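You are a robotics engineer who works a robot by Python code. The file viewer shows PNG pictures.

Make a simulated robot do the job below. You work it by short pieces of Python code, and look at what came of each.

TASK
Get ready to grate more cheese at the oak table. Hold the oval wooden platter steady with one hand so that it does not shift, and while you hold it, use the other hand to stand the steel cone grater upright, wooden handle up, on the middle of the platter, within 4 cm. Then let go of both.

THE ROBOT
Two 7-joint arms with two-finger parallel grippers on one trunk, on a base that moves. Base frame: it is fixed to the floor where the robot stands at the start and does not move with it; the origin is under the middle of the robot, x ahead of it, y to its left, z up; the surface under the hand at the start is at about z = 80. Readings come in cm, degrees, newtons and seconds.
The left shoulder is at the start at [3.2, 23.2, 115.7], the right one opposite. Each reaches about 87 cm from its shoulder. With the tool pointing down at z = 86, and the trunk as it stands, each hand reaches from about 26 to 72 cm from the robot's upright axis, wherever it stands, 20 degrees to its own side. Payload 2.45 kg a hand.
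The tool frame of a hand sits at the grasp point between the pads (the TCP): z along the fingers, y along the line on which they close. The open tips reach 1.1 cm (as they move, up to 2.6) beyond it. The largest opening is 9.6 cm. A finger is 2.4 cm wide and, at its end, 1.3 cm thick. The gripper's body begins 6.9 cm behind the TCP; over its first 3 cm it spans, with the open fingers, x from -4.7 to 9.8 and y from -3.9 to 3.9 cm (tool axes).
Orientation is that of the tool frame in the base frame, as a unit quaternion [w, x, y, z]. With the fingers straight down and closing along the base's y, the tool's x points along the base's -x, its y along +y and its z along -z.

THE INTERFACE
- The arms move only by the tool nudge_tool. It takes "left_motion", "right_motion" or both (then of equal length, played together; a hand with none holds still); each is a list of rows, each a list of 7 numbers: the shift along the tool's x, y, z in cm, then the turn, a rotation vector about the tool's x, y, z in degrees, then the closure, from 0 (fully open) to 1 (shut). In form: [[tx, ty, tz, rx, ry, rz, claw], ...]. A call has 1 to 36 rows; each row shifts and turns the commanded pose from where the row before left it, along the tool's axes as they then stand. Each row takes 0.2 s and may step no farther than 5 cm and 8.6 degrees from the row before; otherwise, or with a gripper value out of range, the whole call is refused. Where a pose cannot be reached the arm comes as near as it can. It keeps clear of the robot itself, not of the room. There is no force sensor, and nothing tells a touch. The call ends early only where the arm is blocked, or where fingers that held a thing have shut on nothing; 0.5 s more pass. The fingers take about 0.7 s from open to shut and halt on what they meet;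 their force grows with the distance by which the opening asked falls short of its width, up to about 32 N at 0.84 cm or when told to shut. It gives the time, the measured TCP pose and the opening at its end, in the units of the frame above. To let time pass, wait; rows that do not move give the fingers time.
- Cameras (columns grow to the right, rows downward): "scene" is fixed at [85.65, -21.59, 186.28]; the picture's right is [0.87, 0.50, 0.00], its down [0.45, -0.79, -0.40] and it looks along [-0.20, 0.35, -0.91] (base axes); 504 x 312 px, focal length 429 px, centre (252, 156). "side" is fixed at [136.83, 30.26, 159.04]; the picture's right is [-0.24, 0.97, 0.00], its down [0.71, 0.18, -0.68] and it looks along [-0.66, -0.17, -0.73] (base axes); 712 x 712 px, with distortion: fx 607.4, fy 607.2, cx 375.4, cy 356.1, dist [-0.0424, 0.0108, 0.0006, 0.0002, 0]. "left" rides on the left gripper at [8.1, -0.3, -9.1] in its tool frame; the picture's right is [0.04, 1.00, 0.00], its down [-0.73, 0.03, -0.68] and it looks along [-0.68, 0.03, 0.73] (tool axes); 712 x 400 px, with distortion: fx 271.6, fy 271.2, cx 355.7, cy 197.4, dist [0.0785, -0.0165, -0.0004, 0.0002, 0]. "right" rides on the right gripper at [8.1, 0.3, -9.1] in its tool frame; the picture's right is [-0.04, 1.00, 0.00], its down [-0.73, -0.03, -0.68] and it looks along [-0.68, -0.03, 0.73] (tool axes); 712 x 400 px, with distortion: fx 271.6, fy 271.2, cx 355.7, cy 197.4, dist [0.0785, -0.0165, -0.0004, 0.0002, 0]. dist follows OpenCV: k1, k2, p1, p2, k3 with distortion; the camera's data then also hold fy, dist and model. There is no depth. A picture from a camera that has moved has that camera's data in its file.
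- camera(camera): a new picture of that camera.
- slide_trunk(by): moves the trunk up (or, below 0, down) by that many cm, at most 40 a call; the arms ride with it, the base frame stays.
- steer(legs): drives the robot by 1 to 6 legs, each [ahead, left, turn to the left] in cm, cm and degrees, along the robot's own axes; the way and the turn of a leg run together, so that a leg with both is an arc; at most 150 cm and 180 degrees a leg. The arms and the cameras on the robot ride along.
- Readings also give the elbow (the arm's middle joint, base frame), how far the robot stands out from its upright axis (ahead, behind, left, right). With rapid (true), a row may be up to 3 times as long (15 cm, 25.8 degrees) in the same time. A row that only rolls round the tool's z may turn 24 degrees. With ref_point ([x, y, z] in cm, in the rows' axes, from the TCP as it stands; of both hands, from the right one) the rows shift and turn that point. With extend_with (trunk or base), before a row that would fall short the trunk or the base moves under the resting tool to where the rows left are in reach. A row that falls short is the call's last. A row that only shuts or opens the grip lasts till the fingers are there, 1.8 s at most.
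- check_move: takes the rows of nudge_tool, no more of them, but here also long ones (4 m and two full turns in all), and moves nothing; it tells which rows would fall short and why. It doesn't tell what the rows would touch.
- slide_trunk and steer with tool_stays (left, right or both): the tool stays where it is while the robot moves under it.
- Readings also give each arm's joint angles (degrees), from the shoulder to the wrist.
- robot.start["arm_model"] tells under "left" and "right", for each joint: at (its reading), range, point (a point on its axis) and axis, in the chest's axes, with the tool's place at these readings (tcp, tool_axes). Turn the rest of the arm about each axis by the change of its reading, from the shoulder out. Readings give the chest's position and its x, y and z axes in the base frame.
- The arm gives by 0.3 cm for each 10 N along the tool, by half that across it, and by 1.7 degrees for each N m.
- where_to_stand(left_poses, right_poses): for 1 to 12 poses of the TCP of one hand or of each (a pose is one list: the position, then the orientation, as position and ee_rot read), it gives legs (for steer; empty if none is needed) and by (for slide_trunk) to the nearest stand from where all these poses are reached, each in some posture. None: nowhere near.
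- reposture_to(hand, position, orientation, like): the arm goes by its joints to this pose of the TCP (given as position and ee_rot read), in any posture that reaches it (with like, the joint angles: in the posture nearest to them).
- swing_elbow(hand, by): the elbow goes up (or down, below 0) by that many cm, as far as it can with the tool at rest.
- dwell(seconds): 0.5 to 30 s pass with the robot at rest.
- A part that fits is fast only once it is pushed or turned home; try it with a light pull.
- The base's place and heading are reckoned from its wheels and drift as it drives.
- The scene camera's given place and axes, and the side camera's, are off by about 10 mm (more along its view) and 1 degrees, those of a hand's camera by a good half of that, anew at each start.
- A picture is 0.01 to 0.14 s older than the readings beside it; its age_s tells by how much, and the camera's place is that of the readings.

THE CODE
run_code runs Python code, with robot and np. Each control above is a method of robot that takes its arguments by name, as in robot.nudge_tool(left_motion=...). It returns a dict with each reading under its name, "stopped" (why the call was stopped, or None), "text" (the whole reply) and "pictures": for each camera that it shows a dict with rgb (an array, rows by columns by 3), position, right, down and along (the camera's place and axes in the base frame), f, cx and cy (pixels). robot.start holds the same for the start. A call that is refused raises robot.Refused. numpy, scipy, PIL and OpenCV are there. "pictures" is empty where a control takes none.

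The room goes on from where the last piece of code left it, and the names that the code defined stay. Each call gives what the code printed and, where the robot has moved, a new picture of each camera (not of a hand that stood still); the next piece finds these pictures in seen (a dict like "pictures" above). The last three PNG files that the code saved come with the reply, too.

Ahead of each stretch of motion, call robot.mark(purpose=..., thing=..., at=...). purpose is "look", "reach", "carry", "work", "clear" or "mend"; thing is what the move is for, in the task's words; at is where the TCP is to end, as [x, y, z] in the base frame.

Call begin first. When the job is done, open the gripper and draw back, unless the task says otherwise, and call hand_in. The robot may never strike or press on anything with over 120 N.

Request:
begin()

```text
The code runs in /workdir/runs/start0.
clock: 0.0
left_position: [51.46, 30.38, 111.3]
left_ee_rot: [0.0, 0.001, 1.0, 0.0]
left_width: 9.62
left_joint angles: [97.3, 48.9, -67.5, 90.1, -87.2, 115.3, -137.7]
left_elbow: [27.74, 47.19, 118.4]
right_position: [43.37, -12.91, 116.88]
right_ee_rot: [-0.001, 0.0, 1.0, 0.0]
right_width: 9.58
right_joint angles: [106.0, 32.8, -68.2, 101.5, -72.5, 115.2, -105.3]
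right_elbow: [32.36, -39.33, 123.42]
trunk travel left (down, up): [-32.4, 24.2]
robot x, y, heading: [0.02, -0.1, -0.1]
stands out: [56.8, 29.3, 55.2, 46.9]
chest position: [1.7, -0.02, 115.67]
chest axes: [[0.9981, -0.0001, -0.0613], [0.0, 1.0, -0.0009], [0.0613, 0.0009, 0.9981]]
at 0 s; pictures: scene, right, left, side
```

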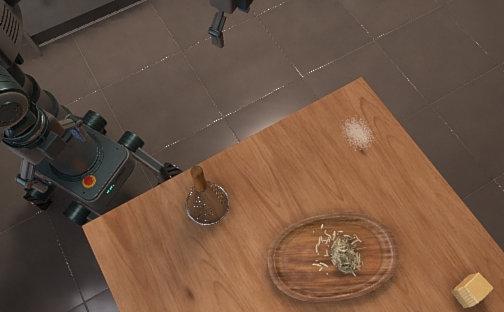

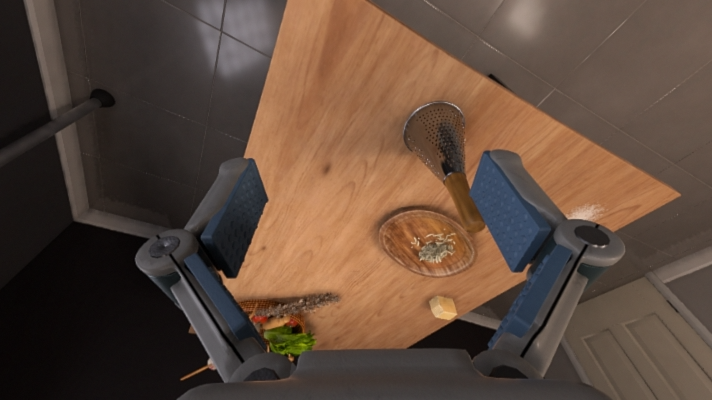

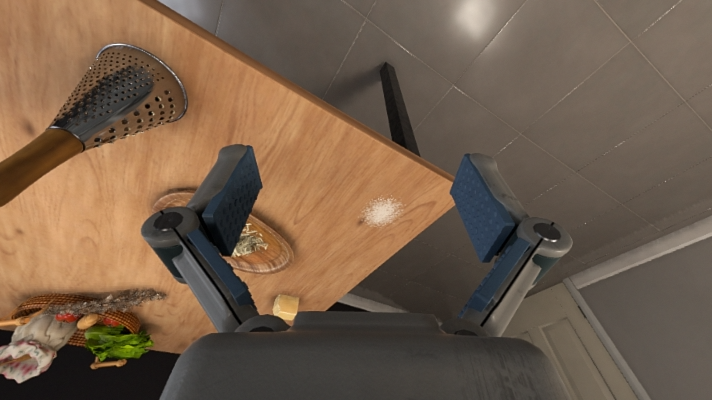

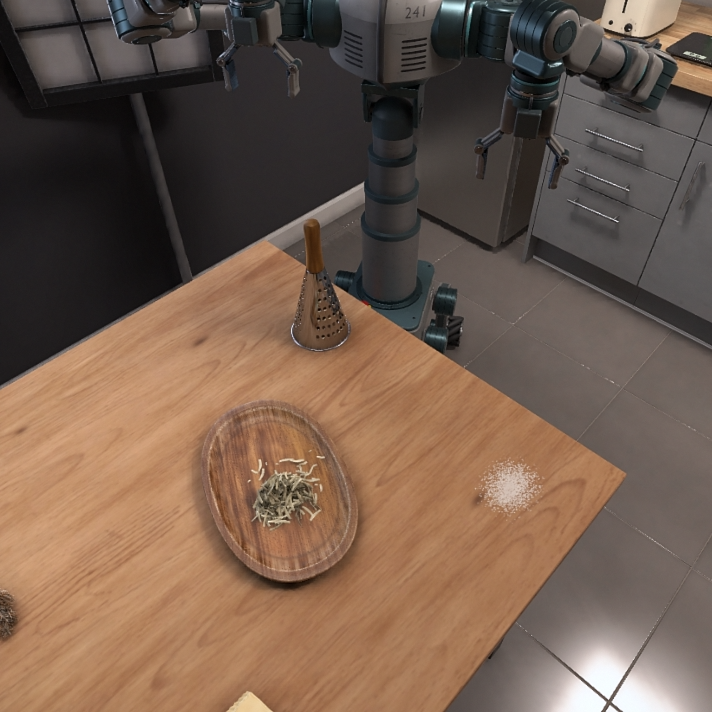

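```python
from PIL import Image
import cv2, json
S=robot.start
print(S.keys())
for k,v in S['pictures'].items():
    print(k,{a:(b if a!='rgb' else b.shape) for a,b in v.items()})
print(S['arm_model'])
def crop(p,box,scale,name):
    im=Image.fromarray(p['rgb']).crop(box)
    im=im.resize((im.width*scale,im.height*scale),Image.BICUBIC)
    im.save(name)
P=S['pictures']
crop(P['side'],(180,380,380,610),5,'a.png')
crop(P['side'],(260,200,380,370),6,'b.png')
crop(P['scene'],(160,150,420,312),5,'c.png')
```

```text
dict_keys(['stopped', 'text', 'clock', 'left_position', 'left_ee_rot', 'left_width', 'left_joint angles', 'left_elbow', 'right_position', 'right_ee_rot', 'right_width', 'right_joint angles', 'right_elbow', 'trunk travel left (down, up)', 'robot x, y, heading', 'stands out', 'chest position', 'chest axes', 'pictures', 'arm_model'])
scene {'position': array([ 85.65, -21.59, 186.28]), 'right': array([0.8675, 0.4974, 0.    ]), 'down': array([ 0.4549, -0.7934, -0.4044]), 'along': array([-0.2011,  0.3508, -0.9146]), 'f': 428.6, 'cx': 252.0, 'cy': 156.0, 'age_s': 0.106, 'rgb': (312, 504, 3)}
right {'position': array([ 35.32, -12.55, 125.92]), 'right': array([ 0.0389,  0.9993, -0.0019]), 'down': array([ 0.7344, -0.0273,  0.6781]), 'along': array([ 0.6775, -0.0278, -0.735 ]), 'f': 271.6, 'cx': 355.7, 'cy': 197.4, 'fy': 271.2, 'dist': array([ 0.0785, -0.0165, -0.0004,  0.0002,  0.    ]), 'model': 'radial', 'age_s': 0.104, 'rgb': (400, 712, 3)}
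left {'position': array([ 43.32,  30.22, 120.3 ]), 'right': array([-0.0397,  0.9992, -0.0015]), 'down': array([0.7341, 0.0301, 0.6783]), 'along': array([ 0.6778,  0.0259, -0.7347]), 'f': 271.6, 'cx': 355.7, 'cy': 197.4, 'fy': 271.2, 'dist': array([ 0.0785, -0.0165, -0.0004,  0.0002,  0.    ]), 'model': 'radial', 'age_s': 0.108, 'rgb': (400, 712, 3)}
side {'position': array([136.83,  30.26, 159.04]), 'right': array([-0.2449,  0.9695,  0.    ]), 'down': array([ 0.7126,  0.18  , -0.6781]), 'along': array([-0.6574, -0.1661, -0.735 ]), 'f': 607.4, 'cx': 375.4, 'cy': 356.1, 'fy': 607.2, 'dist': array([-0.0424,  0.0108,  0.0006,  0.0002,  0.    ]), 'model': 'radial', 'age_s': 0.091, 'rgb': (712, 712, 3)}
{'left': {'at': [97.25, 48.94, -67.55, 90.07, -87.21, 115.29, -137.73], 'range': [[-66.0, 170.0], [-23.0, 147.0], [-147.0, 147.0], [2.0, 144.0], [-164.0, 164.0], [-115.0, 115.0], [-172.0, 172.0]], 'point': [[1.48, 16.03, 0.12], [1.48, 23.13, 0.13], [8.19, 30.89, 1.02], [25.78, 47.16, 4.52], [34.26, 43.28, 9.54], [48.05, 30.18, 19.64], [48.4, 30.18, 14.15]], 'axis': [[0.0001, -1.0, -0.0009], [-0.1306, -0.0009, 0.9914], [-0.6512, -0.754, -0.0865], [0.4062, -0.25, -0.8789], [-0.6402, 0.6085, -0.469], [0.671, 0.7401, 0.0442], [-0.0646, -0.001, 0.9979]], 'slides': [False, False, False, False, False, False, False], 'tcp': [49.38, 30.2, -0.98], 'tool_axes': [[-0.9979, -0.0002, -0.0646], [-0.0003, 1.0, 0.001], [0.0646, 0.001, -0.9979]]}, 'right': {'at': [105.99, 32.84, -68.22, 101.51, -72.45, 115.19, -105.31], 'range': [[-66.0, 170.0], [-23.0, 147.0], [-147.0, 147.0], [2.0, 144.0], [-164.0, 164.0], [-115.0, 115.0], [-172.0, 172.0]], 'point': [[1.49, -16.25, 0.09], [1.49, -23.35, 0.08], [9.79, -28.93, 2.5], [30.33, -39.59, 9.64], [35.1, -31.89, 15.12], [39.65, -13.1, 24.62], [40.0, -13.09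, 19.13]], 'axis': [[0.0001, -1.0, -0.0009], [0.2797, 0.0009, -0.9601], [0.8067, -0.5425, 0.2345], [-0.4529, -0.3125, 0.835], [0.211, 0.8723, 0.441], [-0.9625, 0.2642, -0.0621], [0.0646, 0.001, -0.9979]], 'slides': [False, False, False, False, False, False, False], 'tcp': [40.98, -13.08, 4.0], 'tool_axes': [[-0.9979, 0.0002, -0.0646], [0.0002, 1.0, 0.001], [0.0646, 0.001, -0.9979]]}}
at 0 s; pictures: a.png, b.png, c.png
```

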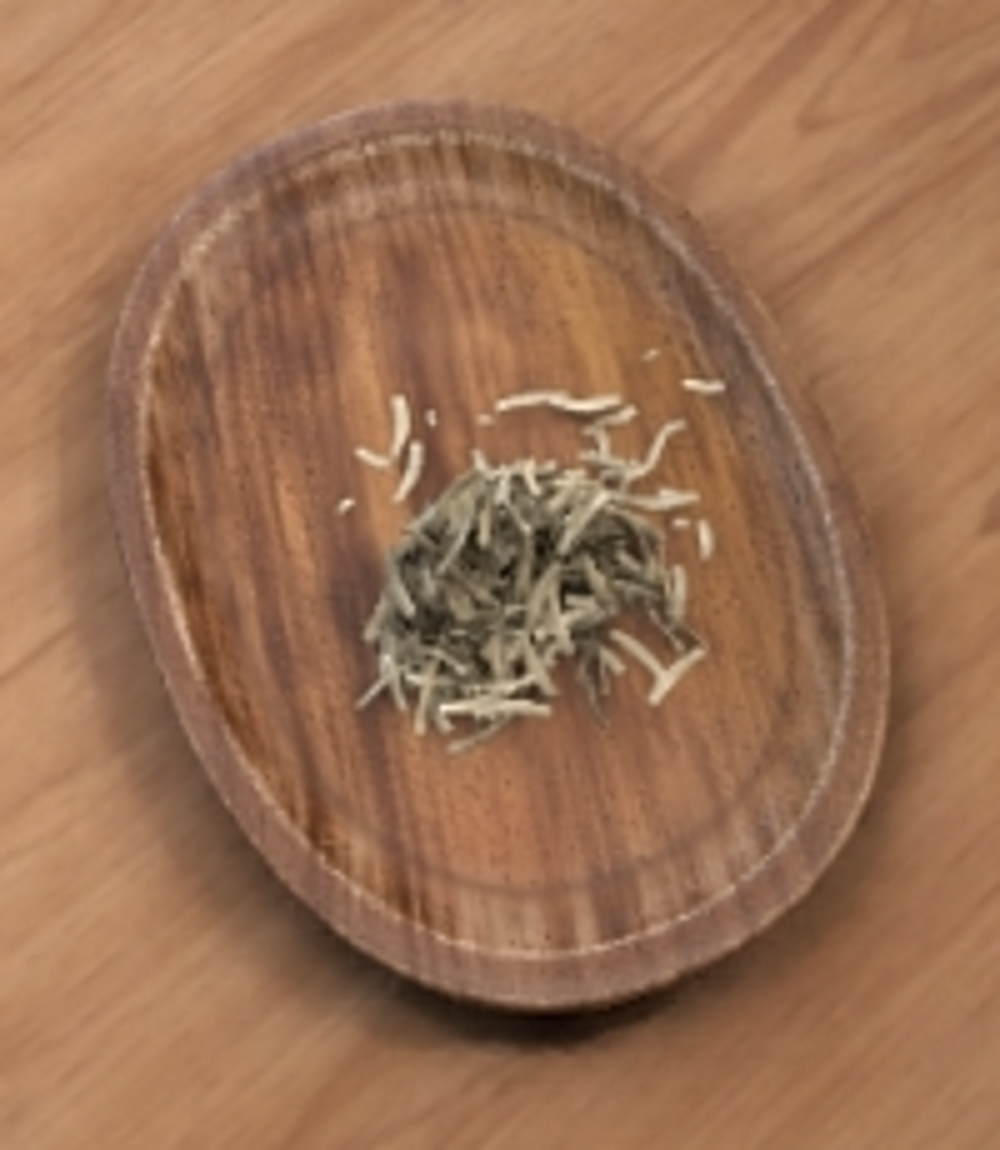

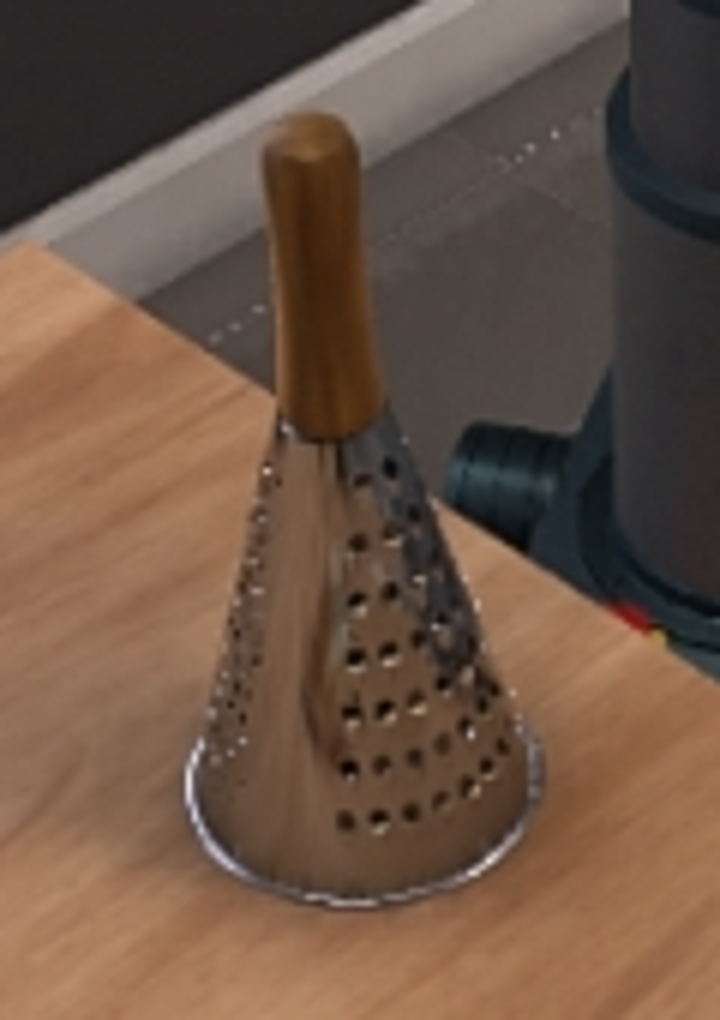

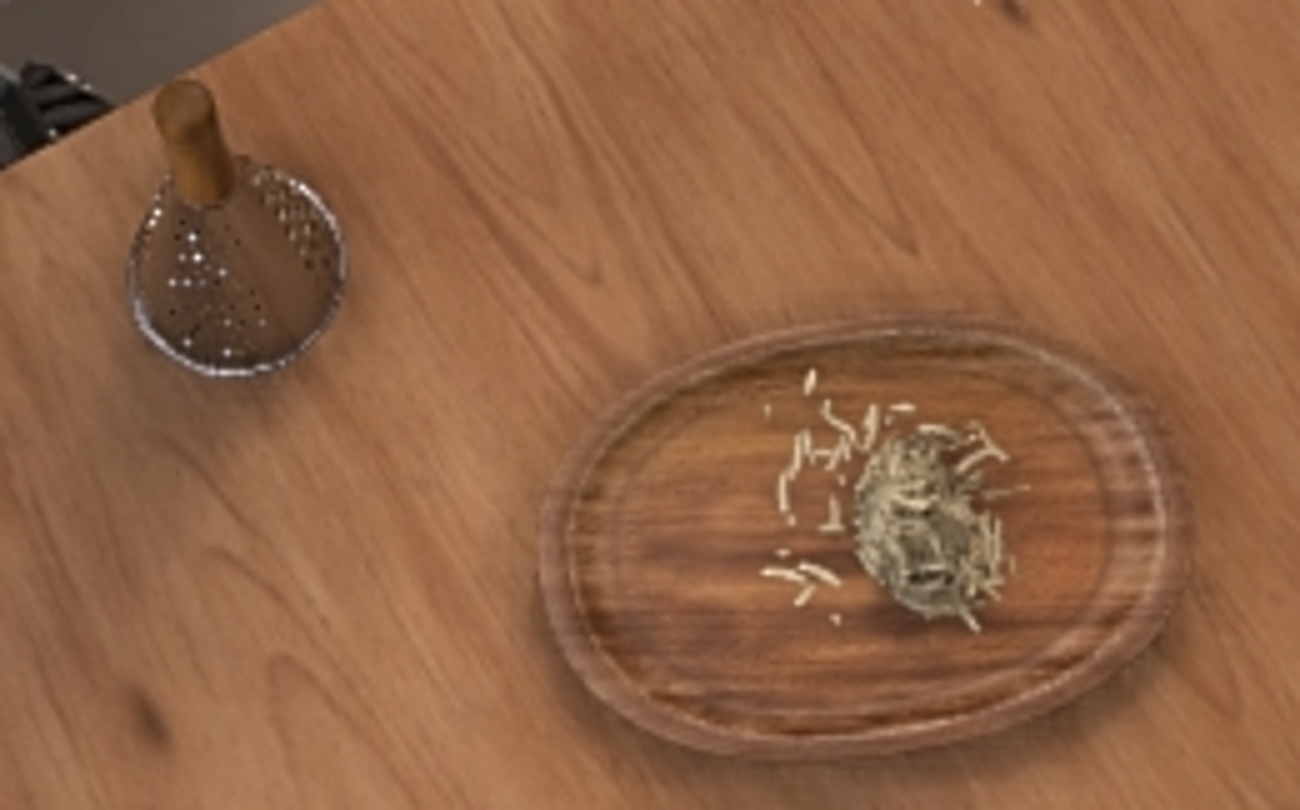

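```python
from scipy.spatial.transform import Rotation as Rot
from scipy.optimize import least_squares
def K_of(p): return np.array([[p['f'],0,p['cx']],[0,p.get('fy',p['f']),p['cy']],[0,0,1.]])
def R_of(p):
    R=np.array([p['right'],p['down'],p['along']],float).T
    u,s,vt=np.linalg.svd(R); return u@vt
def ray(p,uv):
    d=np.array(p.get('dist',np.zeros(5)),float)
    n=cv2.undistortPointsIter(np.array([[uv]],float),K_of(p),d,None,None,(3,50,1e-9))[0,0]
    v=R_of(p)@np.array([n[0],n[1],1]); return np.array(p['position'],float),v/np.linalg.norm(v)
def proj(p,X):
    X=np.atleast_2d(np.array(X,float))
    c=(X-np.array(p['position']))@R_of(p)
    d=np.array(p.get('dist',np.zeros(5)),float)
    return cv2.projectPoints(c,np.zeros(3),np.zeros(3),K_of(p),d)[0][:,0]
def onz(p,uv,z):
    o,v=ray(p,uv); return o+v*(z-o[2])/v[2]
def tri(obs):
    A=np.zeros((3,3));b=np.zeros(3);rs=[]
    for p,uv in obs:
        o,v=ray(p,uv);M=np.eye(3)-np.outer(v,v);A+=M;b+=M@o;rs.append((o,M))
    X=np.linalg.solve(A,b)
    return X.round(2),[round(float(np.linalg.norm(M@(X-o))),2) for o,M in rs]
np.set_printoptions(precision=2,suppress=True)
print('corner L',tri([(P['scene'],(361,77)),(P['side'],(626,474)),(P['right'],(681,195))]))
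print('corner near',tri([(P['scene'],(83,226)),(P['side'],(265,240))]))
print('salt',tri([(P['scene'],(357.5,133)),(P['side'],(511,486)),(P['right'],(586,213)),(P['left'],(382,211))]))
print('grater top',tri([(P['scene'],(196.5,170.5)),(P['side'],(311.3,223))]))
print('grater base',tri([(P['scene'],(207,203)),(P['side'],(320.3,330)),(P['right'],(435,128))]))
print('platter',tri([(P['scene'],(333,257)),(P['side'],(279.5,490)),(P['right'],(427,241))]))
crop(P['right'],(360,80,520,290),5,'a.png')
crop(P['left'],(0,20,320,290),4,'b.png')
```

```text
corner L (array([79.07, 55.7 , 79.94]), [2.0, 1.1, 0.96])
corner near (array([ 34.76, -19.78,  77.73]), [1.32, 1.32])
salt (array([84.97, 38.67, 79.51]), [1.44, 1.16, 0.47, 1.22])
grater top (array([ 59.44,   0.99, 102.37]), [1.06, 1.06])
grater base (array([60.33,  1.12, 79.75]), [1.7, 1.36, 0.53])
platter (array([94.29,  4.97, 79.33]), [1.43, 0.9, 0.86])
at 0 s; pictures: a.png, b.png
```

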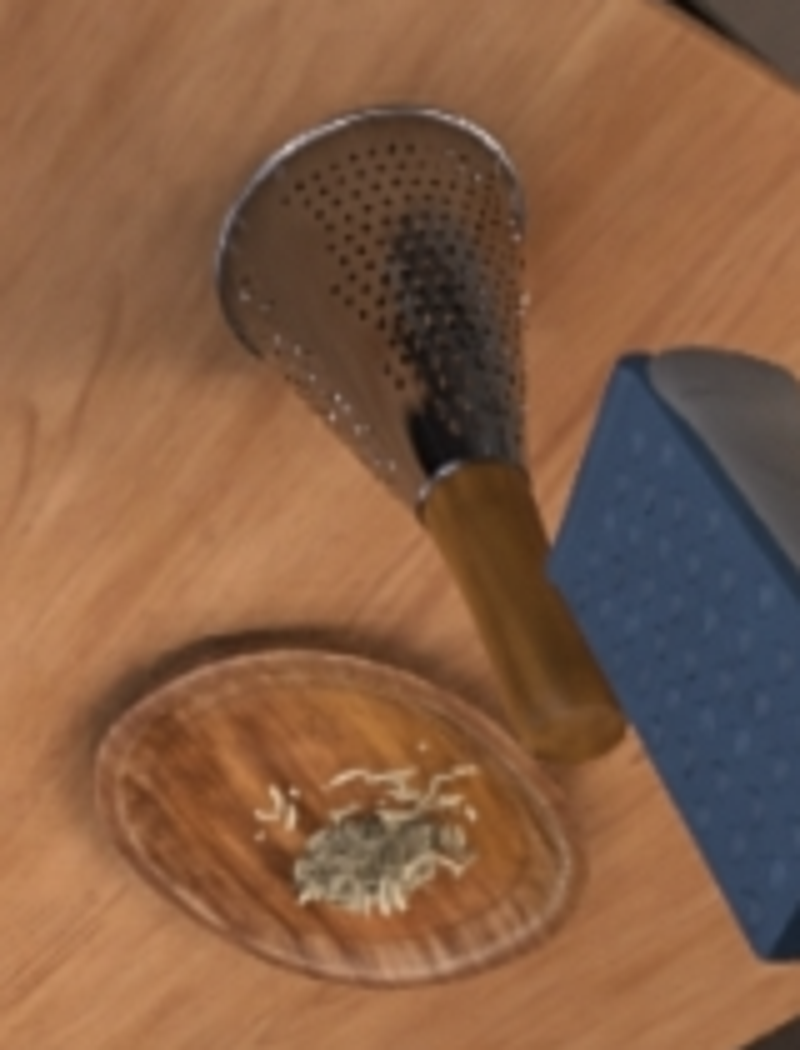

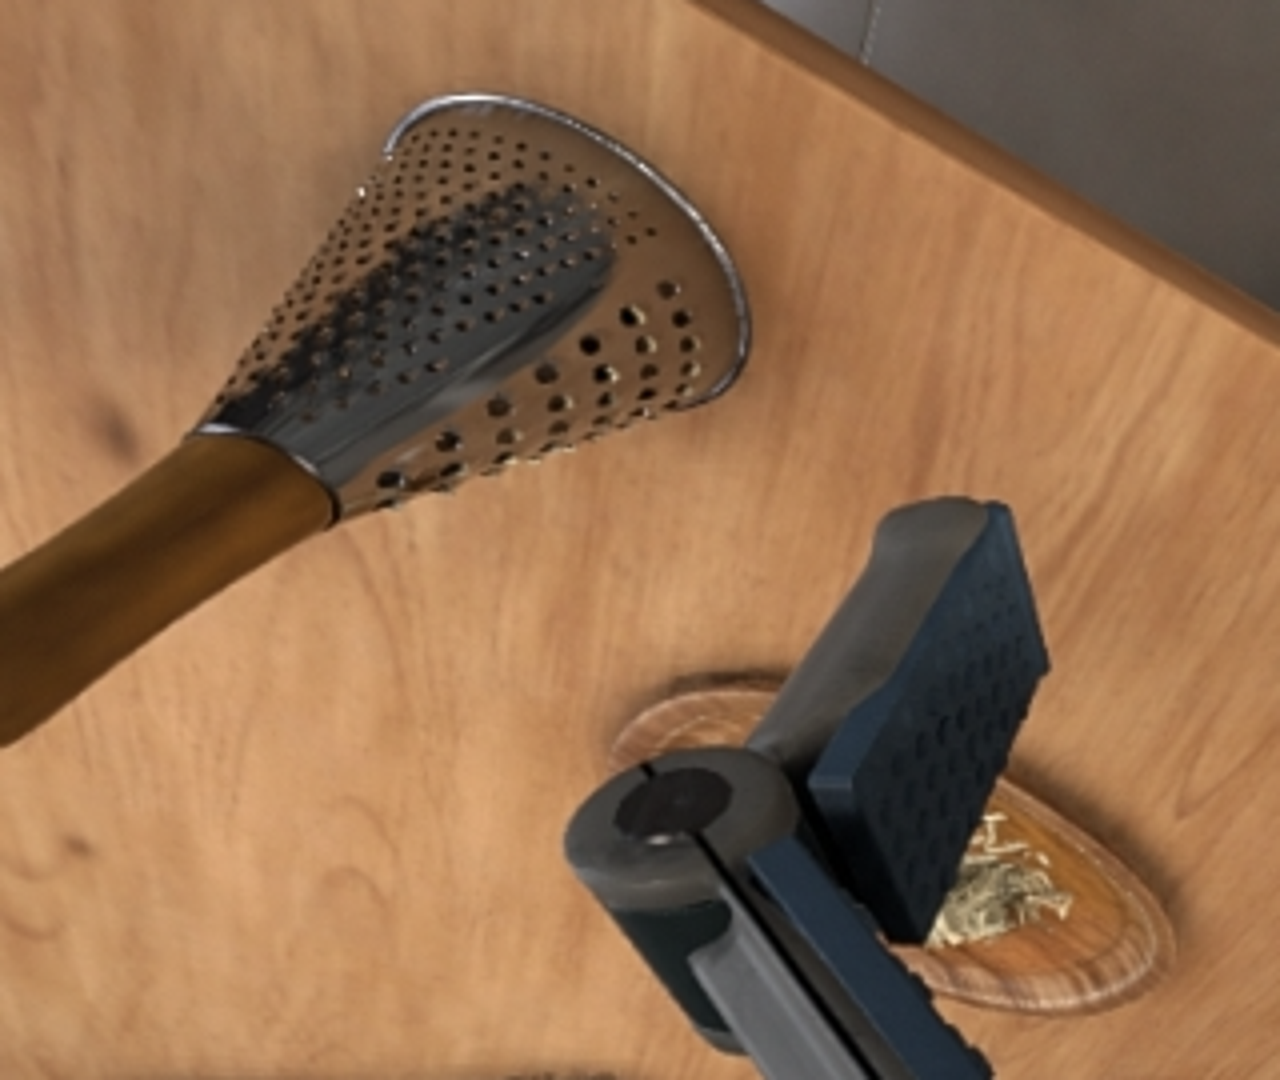

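```python
def ortho(p,z,x0=25,x1=135,y0=-45,y1=65,res=8):
    xs=np.arange(x0,x1,1/res);ys=np.arange(y1,y0,-1/res)
    XX,YY=np.meshgrid(xs,ys)
    W=np.stack([XX.ravel(),YY.ravel(),np.full(XX.size,z)],1)
    c=(W-np.array(p['position']))@R_of(p)
    x=c[:,0]/c[:,2];y=c[:,1]/c[:,2];r2=x*x+y*y
    d=np.array(p.get('dist',np.zeros(5)),float)
    k=1+d[0]*r2+d[1]*r2*r2
    u=(x*k+2*d[2]*x*y+d[3]*(r2+2*x*x))*p['f']+p['cx'];v=(y*k+d[2]*(r2+2*y*y)+2*d[3]*x*y)*p.get('fy',p['f'])+p['cy']
    bad=(c[:,2]<=0)|(r2>3.5);u[bad]=-10;v[bad]=-10
    return cv2.remap(p['rgb'],u.reshape(XX.shape).astype('f4'),v.reshape(XX.shape).astype('f4'),cv2.INTER_CUBIC)
O={k:ortho(P[k],80,res=7) for k in P}
Image.fromarray(np.vstack([np.hstack([O['scene'],O['side']]),np.hstack([O['left'],O['right']])])).save('a.png')
crop(P['side'],(190,0,610,210),3,'b.png')
crop(P['scene'],(0,0,270,240),4,'c.png')
```

```text
at 0 s; pictures: a.png, b.png, c.png
```

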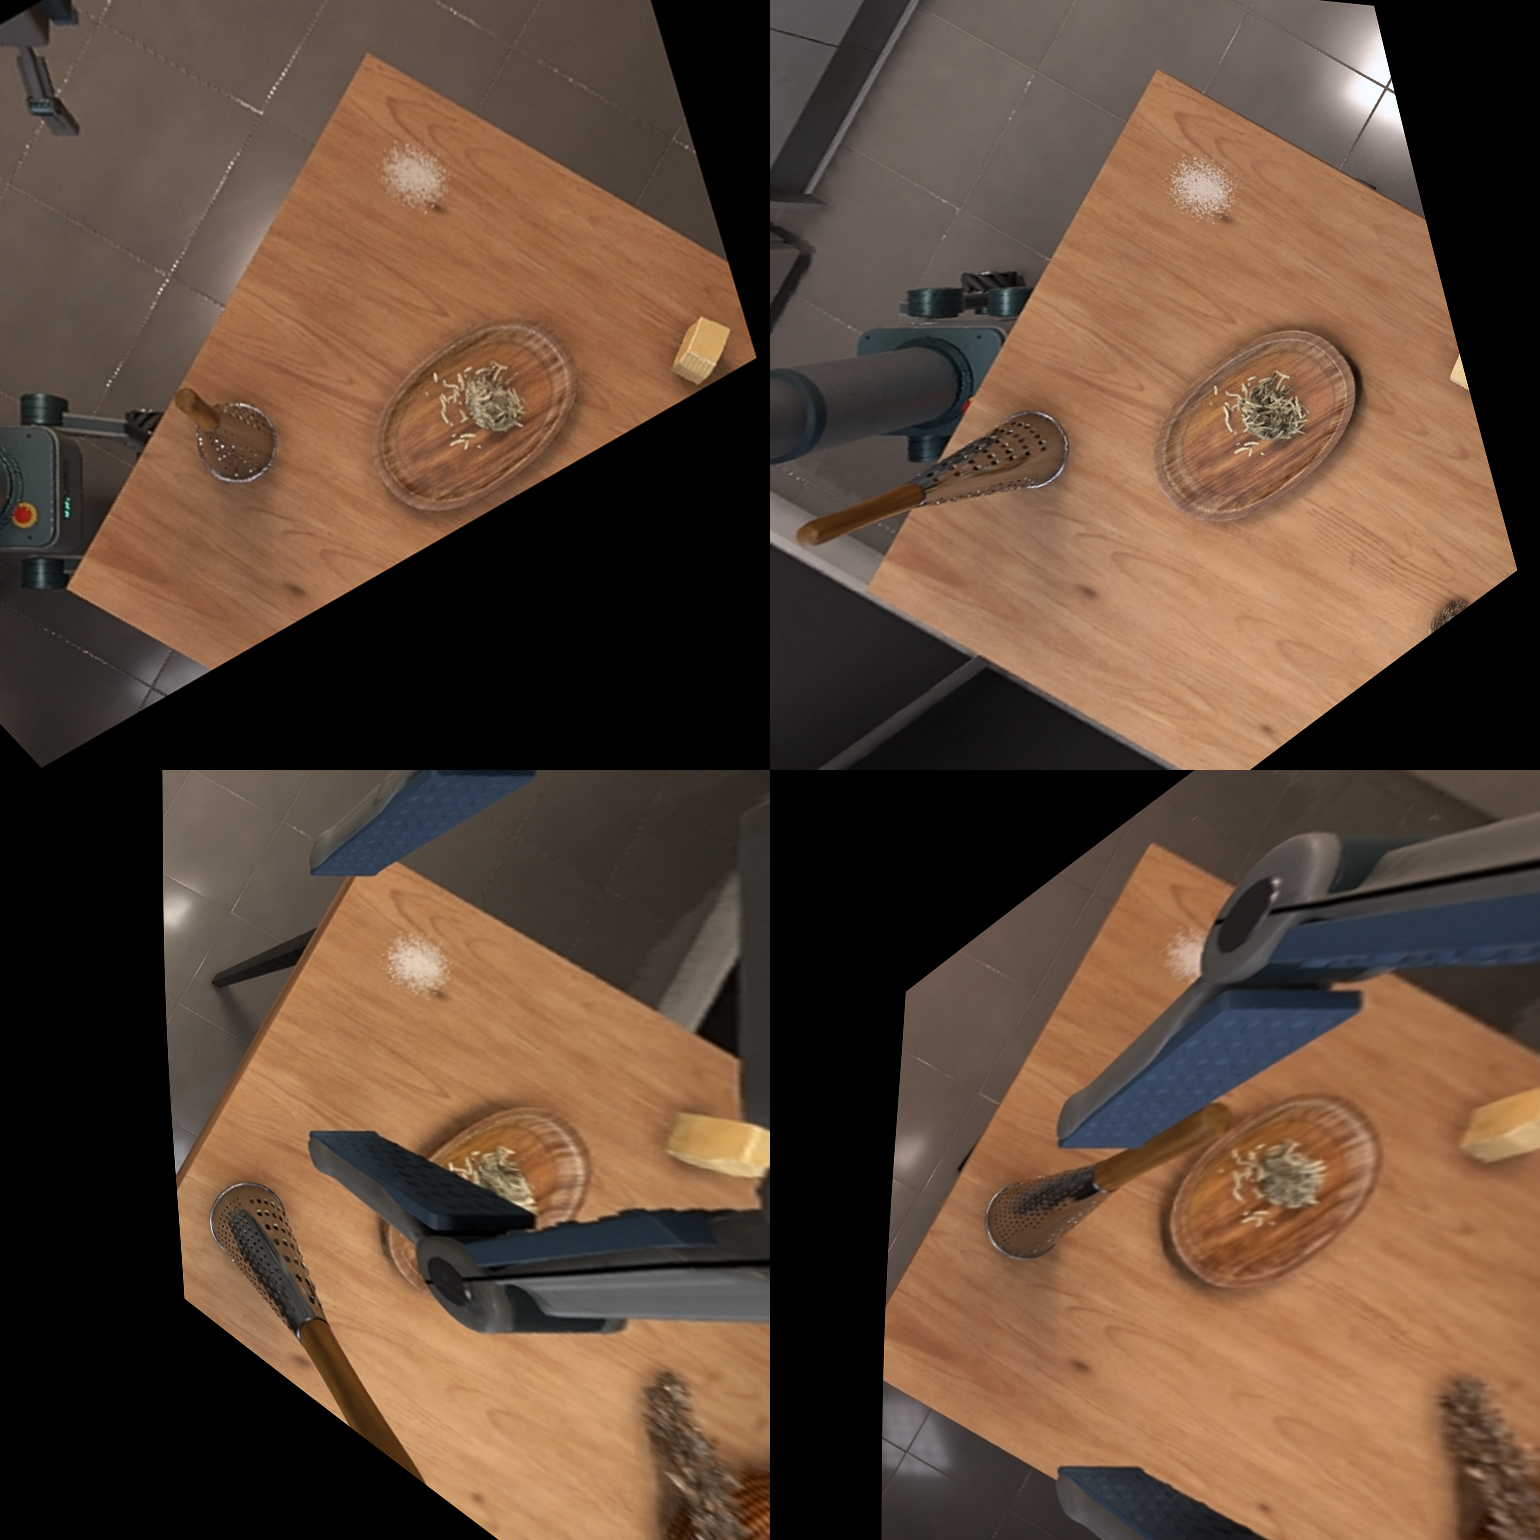

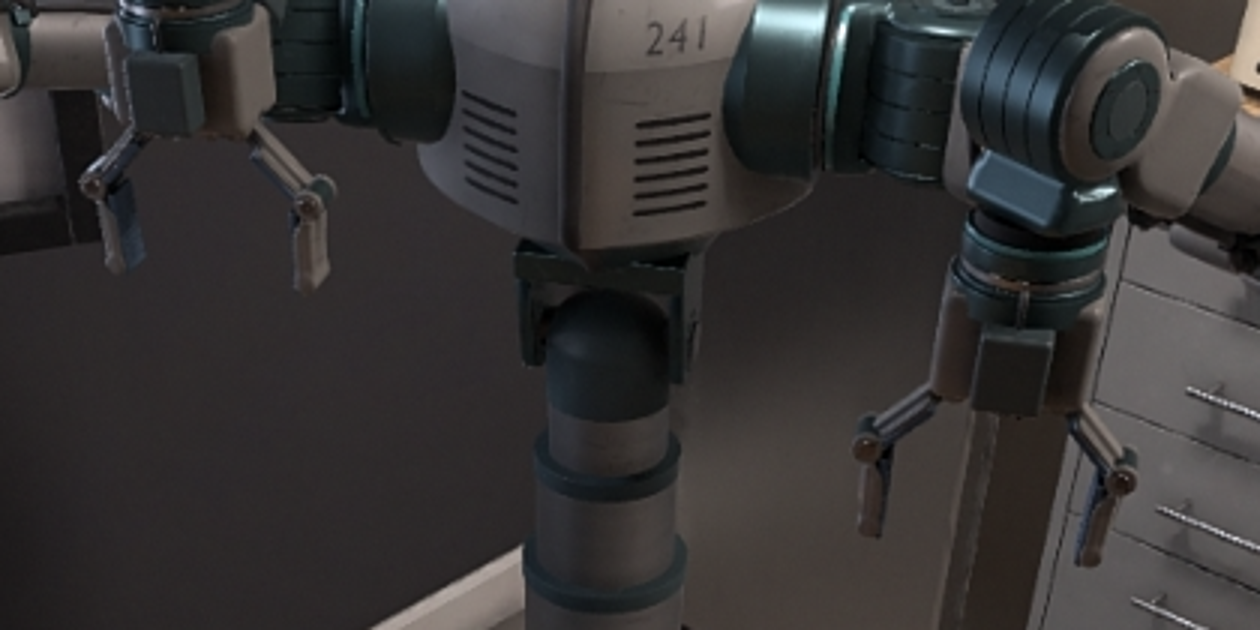

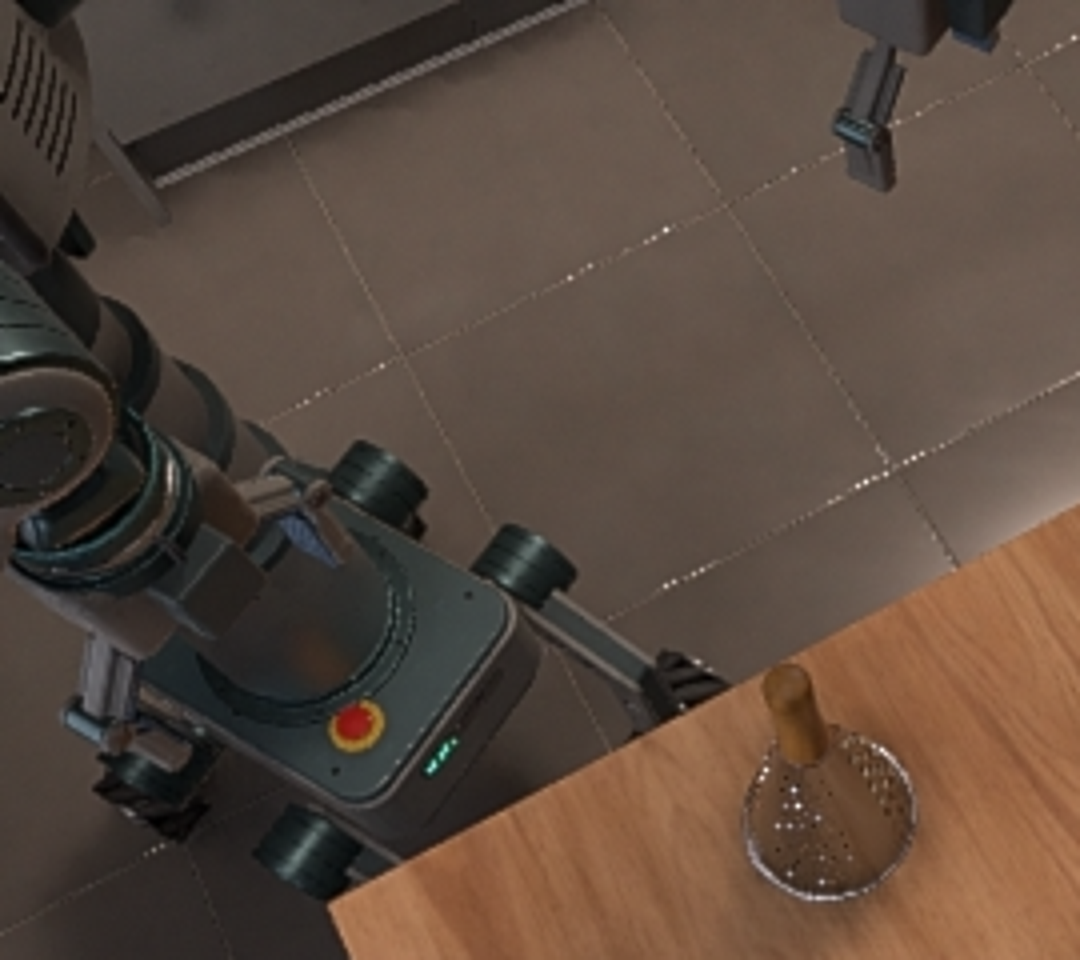

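```python
def hp(img):
    g=np.log(cv2.cvtColor(img,cv2.COLOR_RGB2GRAY).astype('f4')+5)
    return cv2.GaussianBlur(g,(0,0),1.5)-cv2.GaussianBlur(g,(0,0),9)
def woodmask(img):
    h=cv2.cvtColor(img,cv2.COLOR_RGB2HSV)
    return ((h[...,0]>5)&(h[...,0]<17)&(h[...,1]>80)&(h[...,1]<170)&(h[...,2]>95))
def match(pa,pb,z,excl,res=7,half=35,srch=30,step=28,thr=0.65,box=(25,135,-45,65)):
    x0,x1,y0,y1=box
    A=ortho(pa,z,x0,x1,y0,y1,res);B=ortho(pb,z,x0,x1,y0,y1,res)
    a=hp(A);b=hp(B);ma=woodmask(A);mb=woodmask(B);out=[]
    for r in range(half+srch,a.shape[0]-half-srch,step):
        for c in range(half+srch,a.shape[1]-half-srch,step):
            X=np.array([x0+c/res,y1-r/res,z])
            if excl(X): continue
            m=half+8
            if ma[r-m:r+m,c-m:c+m].mean()<0.995: continue
            T=a[r-half:r+half+1,c-half:c+half+1]
            M=cv2.matchTemplate(b[r-half-srch:r+half+srch+1,c-half-srch:c+half+srch+1],T,cv2.TM_CCOEFF_NORMED)
            _,mx,_,(j,i)=cv2.minMaxLoc(M)
            if mx<thr or min(i,j)<1 or max(i,j)>=2*srch: continue
            rr=r+i-srch;cc=c+j-srch
            if mb[max(rr-m,0):rr+m,max(cc-m,0):cc+m].mean()<0.995: continue
            g=np.array([M[i,j+1]-M[i,j-1],M[i+1,j]-M[i-1,j]])/2
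            H=np.array([[M[i,j+1]+M[i,j-1]-2*mx,(M[i+1,j+1]+M[i-1,j-1]-M[i+1,j-1]-M[i-1,j+1])/4],[0,M[i+1,j]+M[i-1,j]-2*mx]]);H[1,0]=H[0,1]
            ev=np.linalg.eigvalsh(-H)
            if ev[0]<0.008: continue
            d=-np.linalg.solve(H,g)
            Y=np.array([x0+(cc+d[0])/res,y1-(rr+d[1])/res,z])
            out.append((proj(pa,X)[0],proj(pb,Y)[0],X,Y,mx))
    return out
ex=lambda X: np.hypot(X[0]-94,X[1]-5)<21 or np.hypot(X[0]-60,X[1]-1)<14
pairs=[('side','scene'),('side','left'),('side','right'),('scene','left'),('scene','right'),('left','right')]
MM={}
for a,b in pairs:
    MM[a,b]=match(P[a],P[b],80,ex,srch=36)
    d=np.array([m[3]-m[2] for m in MM[a,b]])
    print(a,b,len(d),np.median(d,0) if len(d) else None,d.std(0) if len(d) else None)
def adj(p,x):
    q=dict(p);R=R_of(p);q['position']=np.array(p['position'])+R@x[:3]
    R=R@Rot.from_rotvec(np.radians(x[3:6])).as_matrix()
    q['right'],q['down'],q['along']=R.T;return q
names=['scene','side','left','right']
sig={'scene':[.8,.8,1.3,.7,.7,.7],'side':[.8,.8,1.3,.7,.7,.7],'left':[.35,.35,.5,.4,.4,.4],'right':[.35,.35,.5,.4,.4,.4]}
Lp=np.array(S['left_position']);Rp=np.array(S['right_position'])
fix=[('side',(190+122/3-.5,268/3-.5),Rp+[0,-5.4,-1.0]),('side',(190+311/3-.5,285/3-.5),Rp+[0,5.4,-1.0]),
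     ('side',(190+870/3-.5,527/3-.5),Lp+[0,-5.4,-1.0]),('side',(190+1086/3-.5,557/3-.5),Lp+[0,5.4,-1.0]),
     ('scene',(872/4-.5,183/4-.5),Lp+[0,-5.4,-1.0]),('scene',(340/4-.5,555/4-.5),Rp+[0,5.4,-1.0]),('scene',(178/4-.5,760/4-.5),Rp+[0,-5.4,-1.0])]
for n,uv,X in fix: print(n,np.array(uv),proj(P[n],X))
def rays(p,uvs):
    d=np.array(p.get('dist',np.zeros(5)),float)
    n=cv2.undistortPointsIter(np.array(uvs,float)[:,None],K_of(p),d,None,None,(3,50,1e-9))[:,0]
    return np.c_[n,np.ones(len(n))]@R_of(p).T
def onzs(p,uvs,z):
    v=rays(p,uvs);o=np.array(p['position']);return o+v*((z-o[2])/v[:,2])[:,None]
def res(x):
    Q={n:adj(P[n],x[6*i:6*i+6]) for i,n in enumerate(names)};z=x[24];r=[]
    for (a,b),ms in MM.items():
        if not ms: continue
        d=(onzs(Q[a],[m[0] for m in ms],z)-onzs(Q[b],[m[1] for m in ms],z))[:,:2].ravel()/0.15
        r+=list(np.sign(d)*np.sqrt(2*np.log1p(d*d/2)))
    for i,n in enumerate(names): r+=list(x[6*i:6*i+6]/sig[n])
    for n,uv,X in fix: r+=list((proj(Q[n],X)[0]-uv)/2)
    return np.array(r)
x=np.zeros(25);x[24]=80
sol=least_squares(res,x);print(sol.x[:24].reshape(4,6),sol.x[24],sol.cost,len(sol.fun))
print(np.sqrt(np.diag(np.linalg.inv(sol.jac.T@sol.jac))))
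CAL={n:sol.x[6*i:6*i+6] for i,n in enumerate(names)};ZT=sol.x[24]
Q={n:adj(P[n],CAL[n]) for n in names}
for n,uv,X in fix: print(n,np.array(uv),proj(Q[n],X))
```

```text
side scene 38 [-2.95  1.06  0.  ] [0.54 0.39 0.  ]
side left 27 [-2.53 -0.66  0.  ] [0.29 0.38 0.  ]
side right 60 [-0.65 -0.76  0.  ] [0.5  0.17 0.  ]
scene left 29 [-0.15 -1.95  0.  ] [0.72 0.2  0.  ]
scene right 16 [ 2.23 -0.87  0.  ] [0.29 0.36 0.  ]
left right 16 [ 2.64 -1.08  0.  ] [0.34 0.41 0.  ]
side [230.17  88.83] [[231.84  82.89]]
side [293.17  94.5 ] [[292.34  89.18]]
side [479.5  175.17] [[478.18 169.19]]
side [551.5  185.17] [[549.4  178.73]]
scene [217.5   45.25] [[221.96  55.31]]
scene [ 84.5  138.25] [[ 88.58 145.33]]
scene [ 44.  189.5] [[ 49.12 194.39]]
[[ 0.17  0.25  1.46 -0.91  0.2   0.18]
 [-0.83 -0.74  0.69  0.27  0.41  0.32]
 [-0.04  0.23 -0.79 -0.27  0.25  0.07]
 [-0.43 -0.21 -0.05  0.48  0.3   0.19]] 79.94343953401619 38.15152971390668 410
[0.43 0.4  0.39 0.22 0.23 0.18 0.36 0.27 0.45 0.09 0.16 0.15 0.18 0.22
 0.17 0.09 0.15 0.14 0.18 0.22 0.19 0.1  0.14 0.15 0.25]
side [230.17  88.83] [[230.03  89.03]]
side [293.17  94.5 ] [[291.11  95.26]]
side [479.5  175.17] [[478.8  175.32]]
side [551.5  185.17] [[550.42 184.71]]
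scene [217.5   45.25] [[218.66  45.33]]
scene [ 84.5  138.25] [[ 82.58 137.39]]
scene [ 44.  189.5] [[ 42.51 187.52]]
at 0 s; pictures: none, as the robot has not moved
```

```python
def c2(box,s,u,v): return (box[0]+(u+.5)/s-.5,box[1]+(v+.5)/s-.5)
sa=lambda u,v:c2((180,380),5,u,v); sb=lambda u,v:c2((260,200),6,u,v); sc=lambda u,v:c2((160,150),5,u,v)
ra=lambda u,v:c2((360,80),5,u,v); la=lambda u,v:c2((0,20),4,u,v)
print('shred1',tri([(Q['side'],sa(703,386)),(Q['scene'],sc(811,380)),(Q['right'],ra(464,770))]))
print('crumb',tri([(Q['side'],sa(651,355)),(Q['scene'],sc(768,410)),(Q['right'],ra(423,747))]))
print('crumb2',tri([(Q['side'],sa(346,505)),(Q['scene'],sc(836,619)),(Q['right'],ra(260,836))]))
print('crumb3',tri([(Q['side'],sa(431,417)),(Q['scene'],sc(783,553)),(Q['right'],ra(295,793))]))
print('top',tri([(Q['side'],sb(311,138)),(Q['scene'],sc(184,105)),(Q['right'],ra(577,728))]))
rim={'side':[sb(*p) for p in [(190,790),(205,835),(240,872),(300,897),(360,903),(420,893),(480,865),(525,815),(540,770)]],
'scene':[sc(*p) for p in [(133,280),(145,325),(180,360),(230,374),(280,362),(322,325),(344,265),(330,212),(295,180)]],
'right':[ra(*p) for p in [(222,260),(240,205),(280,158),(340,120),(400,108),(460,120),(505,160),(230,315)]],
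'left':[la(*p) for p in [(392,145),(420,110),(470,97),(540,110),(620,150),(700,220),(742,300),(745,350),(720,390)]]}
for k,v in rim.items():
    W=onzs(Q[k],v,ZT+.25)
    s=least_squares(lambda c:np.hypot(W[:,0]-c[0],W[:,1]-c[1])-c[2],[60,1,5]);print(k,s.x,np.abs(s.fun).max())
inner={'side':[sa(*p) for p in [(440,137),(350,155),(260,200),(190,265),(150,350),(146,450),(165,570),(200,680),(250,775),(320,860),(410,925),(520,955),(630,943),(730,885),(810,795),(848,690),(845,600),(815,480),(765,370),(700,270),(630,195),(540,150)]],
'scene':[sc(*p) for p in [(570,540),(590,470),(640,412),(720,365),(810,338),(920,330),(1030,348),(1110,400),(1155,470),(1165,530),(1145,595),(1090,655),(1000,705),(900,730),(800,738),(700,720),(620,665),(580,600)]],
'right':[ra(*p) for p in [(113,780),(135,730),(200,680),(290,662),(380,680),(460,720),(560,830),(568,885),(530,935),(450,968),(370,970),(280,940),(190,885),(130,825)]]}
for z in [81,82,83]:
    for k,v in inner.items():
        W=onzs(Q[k],v,z);e=cv2.fitEllipse(W[:,:2].astype('f4'));print(z,k,np.r_[e[0],e[1],e[2]])
ims=[ortho(Q[k],82,74,114,-15,25,18) for k in ['scene','side','left','right']]
Image.fromarray(np.vstack([np.hstack(ims[:2]),np.hstack(ims[2:])])).save('a.png')
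```

```text
shred1 (array([88.21,  9.16, 81.72]), [0.03, 0.07, 0.05])
crumb (array([87.09,  7.07, 81.08]), [0.02, 0.04, 0.03])
crumb2 (array([94.26, -0.17, 80.86]), [0.06, 0.1, 0.05])
crumb3 (array([90.74,  1.27, 80.88]), [0.03, 0.03, 0.05])
top (array([ 60.46,   0.51, 103.57]), [0.09, 0.12, 0.05])
side [60.44  0.44  5.36] 0.06978467123148846
scene [60.45  0.54  5.41] 0.12852324966149808
right [60.39  0.53  5.34] 0.05276084885076315
left [60.47  0.48  5.38] 0.043080121241663605
81 side [ 93.23   3.94  19.05  29.33 129.22]
81 scene [ 93.7    4.38  19.07  29.11 129.64]
81 right [ 94.1    4.53  18.46  30.78 131.49]
82 side [ 93.78   4.26  18.81  28.96 129.22]
82 scene [ 93.63   4.14  18.89  28.83 129.64]
82 right [ 92.79   4.14  18.05  30.09 131.49]
83 side [ 94.33   4.58  18.56  28.58 129.22]
83 scene [ 93.55   3.89  18.71  28.55 129.64]
83 right [ 91.47   3.75  17.64  29.41 131.49]
at 0 s; pictures: a.png
```

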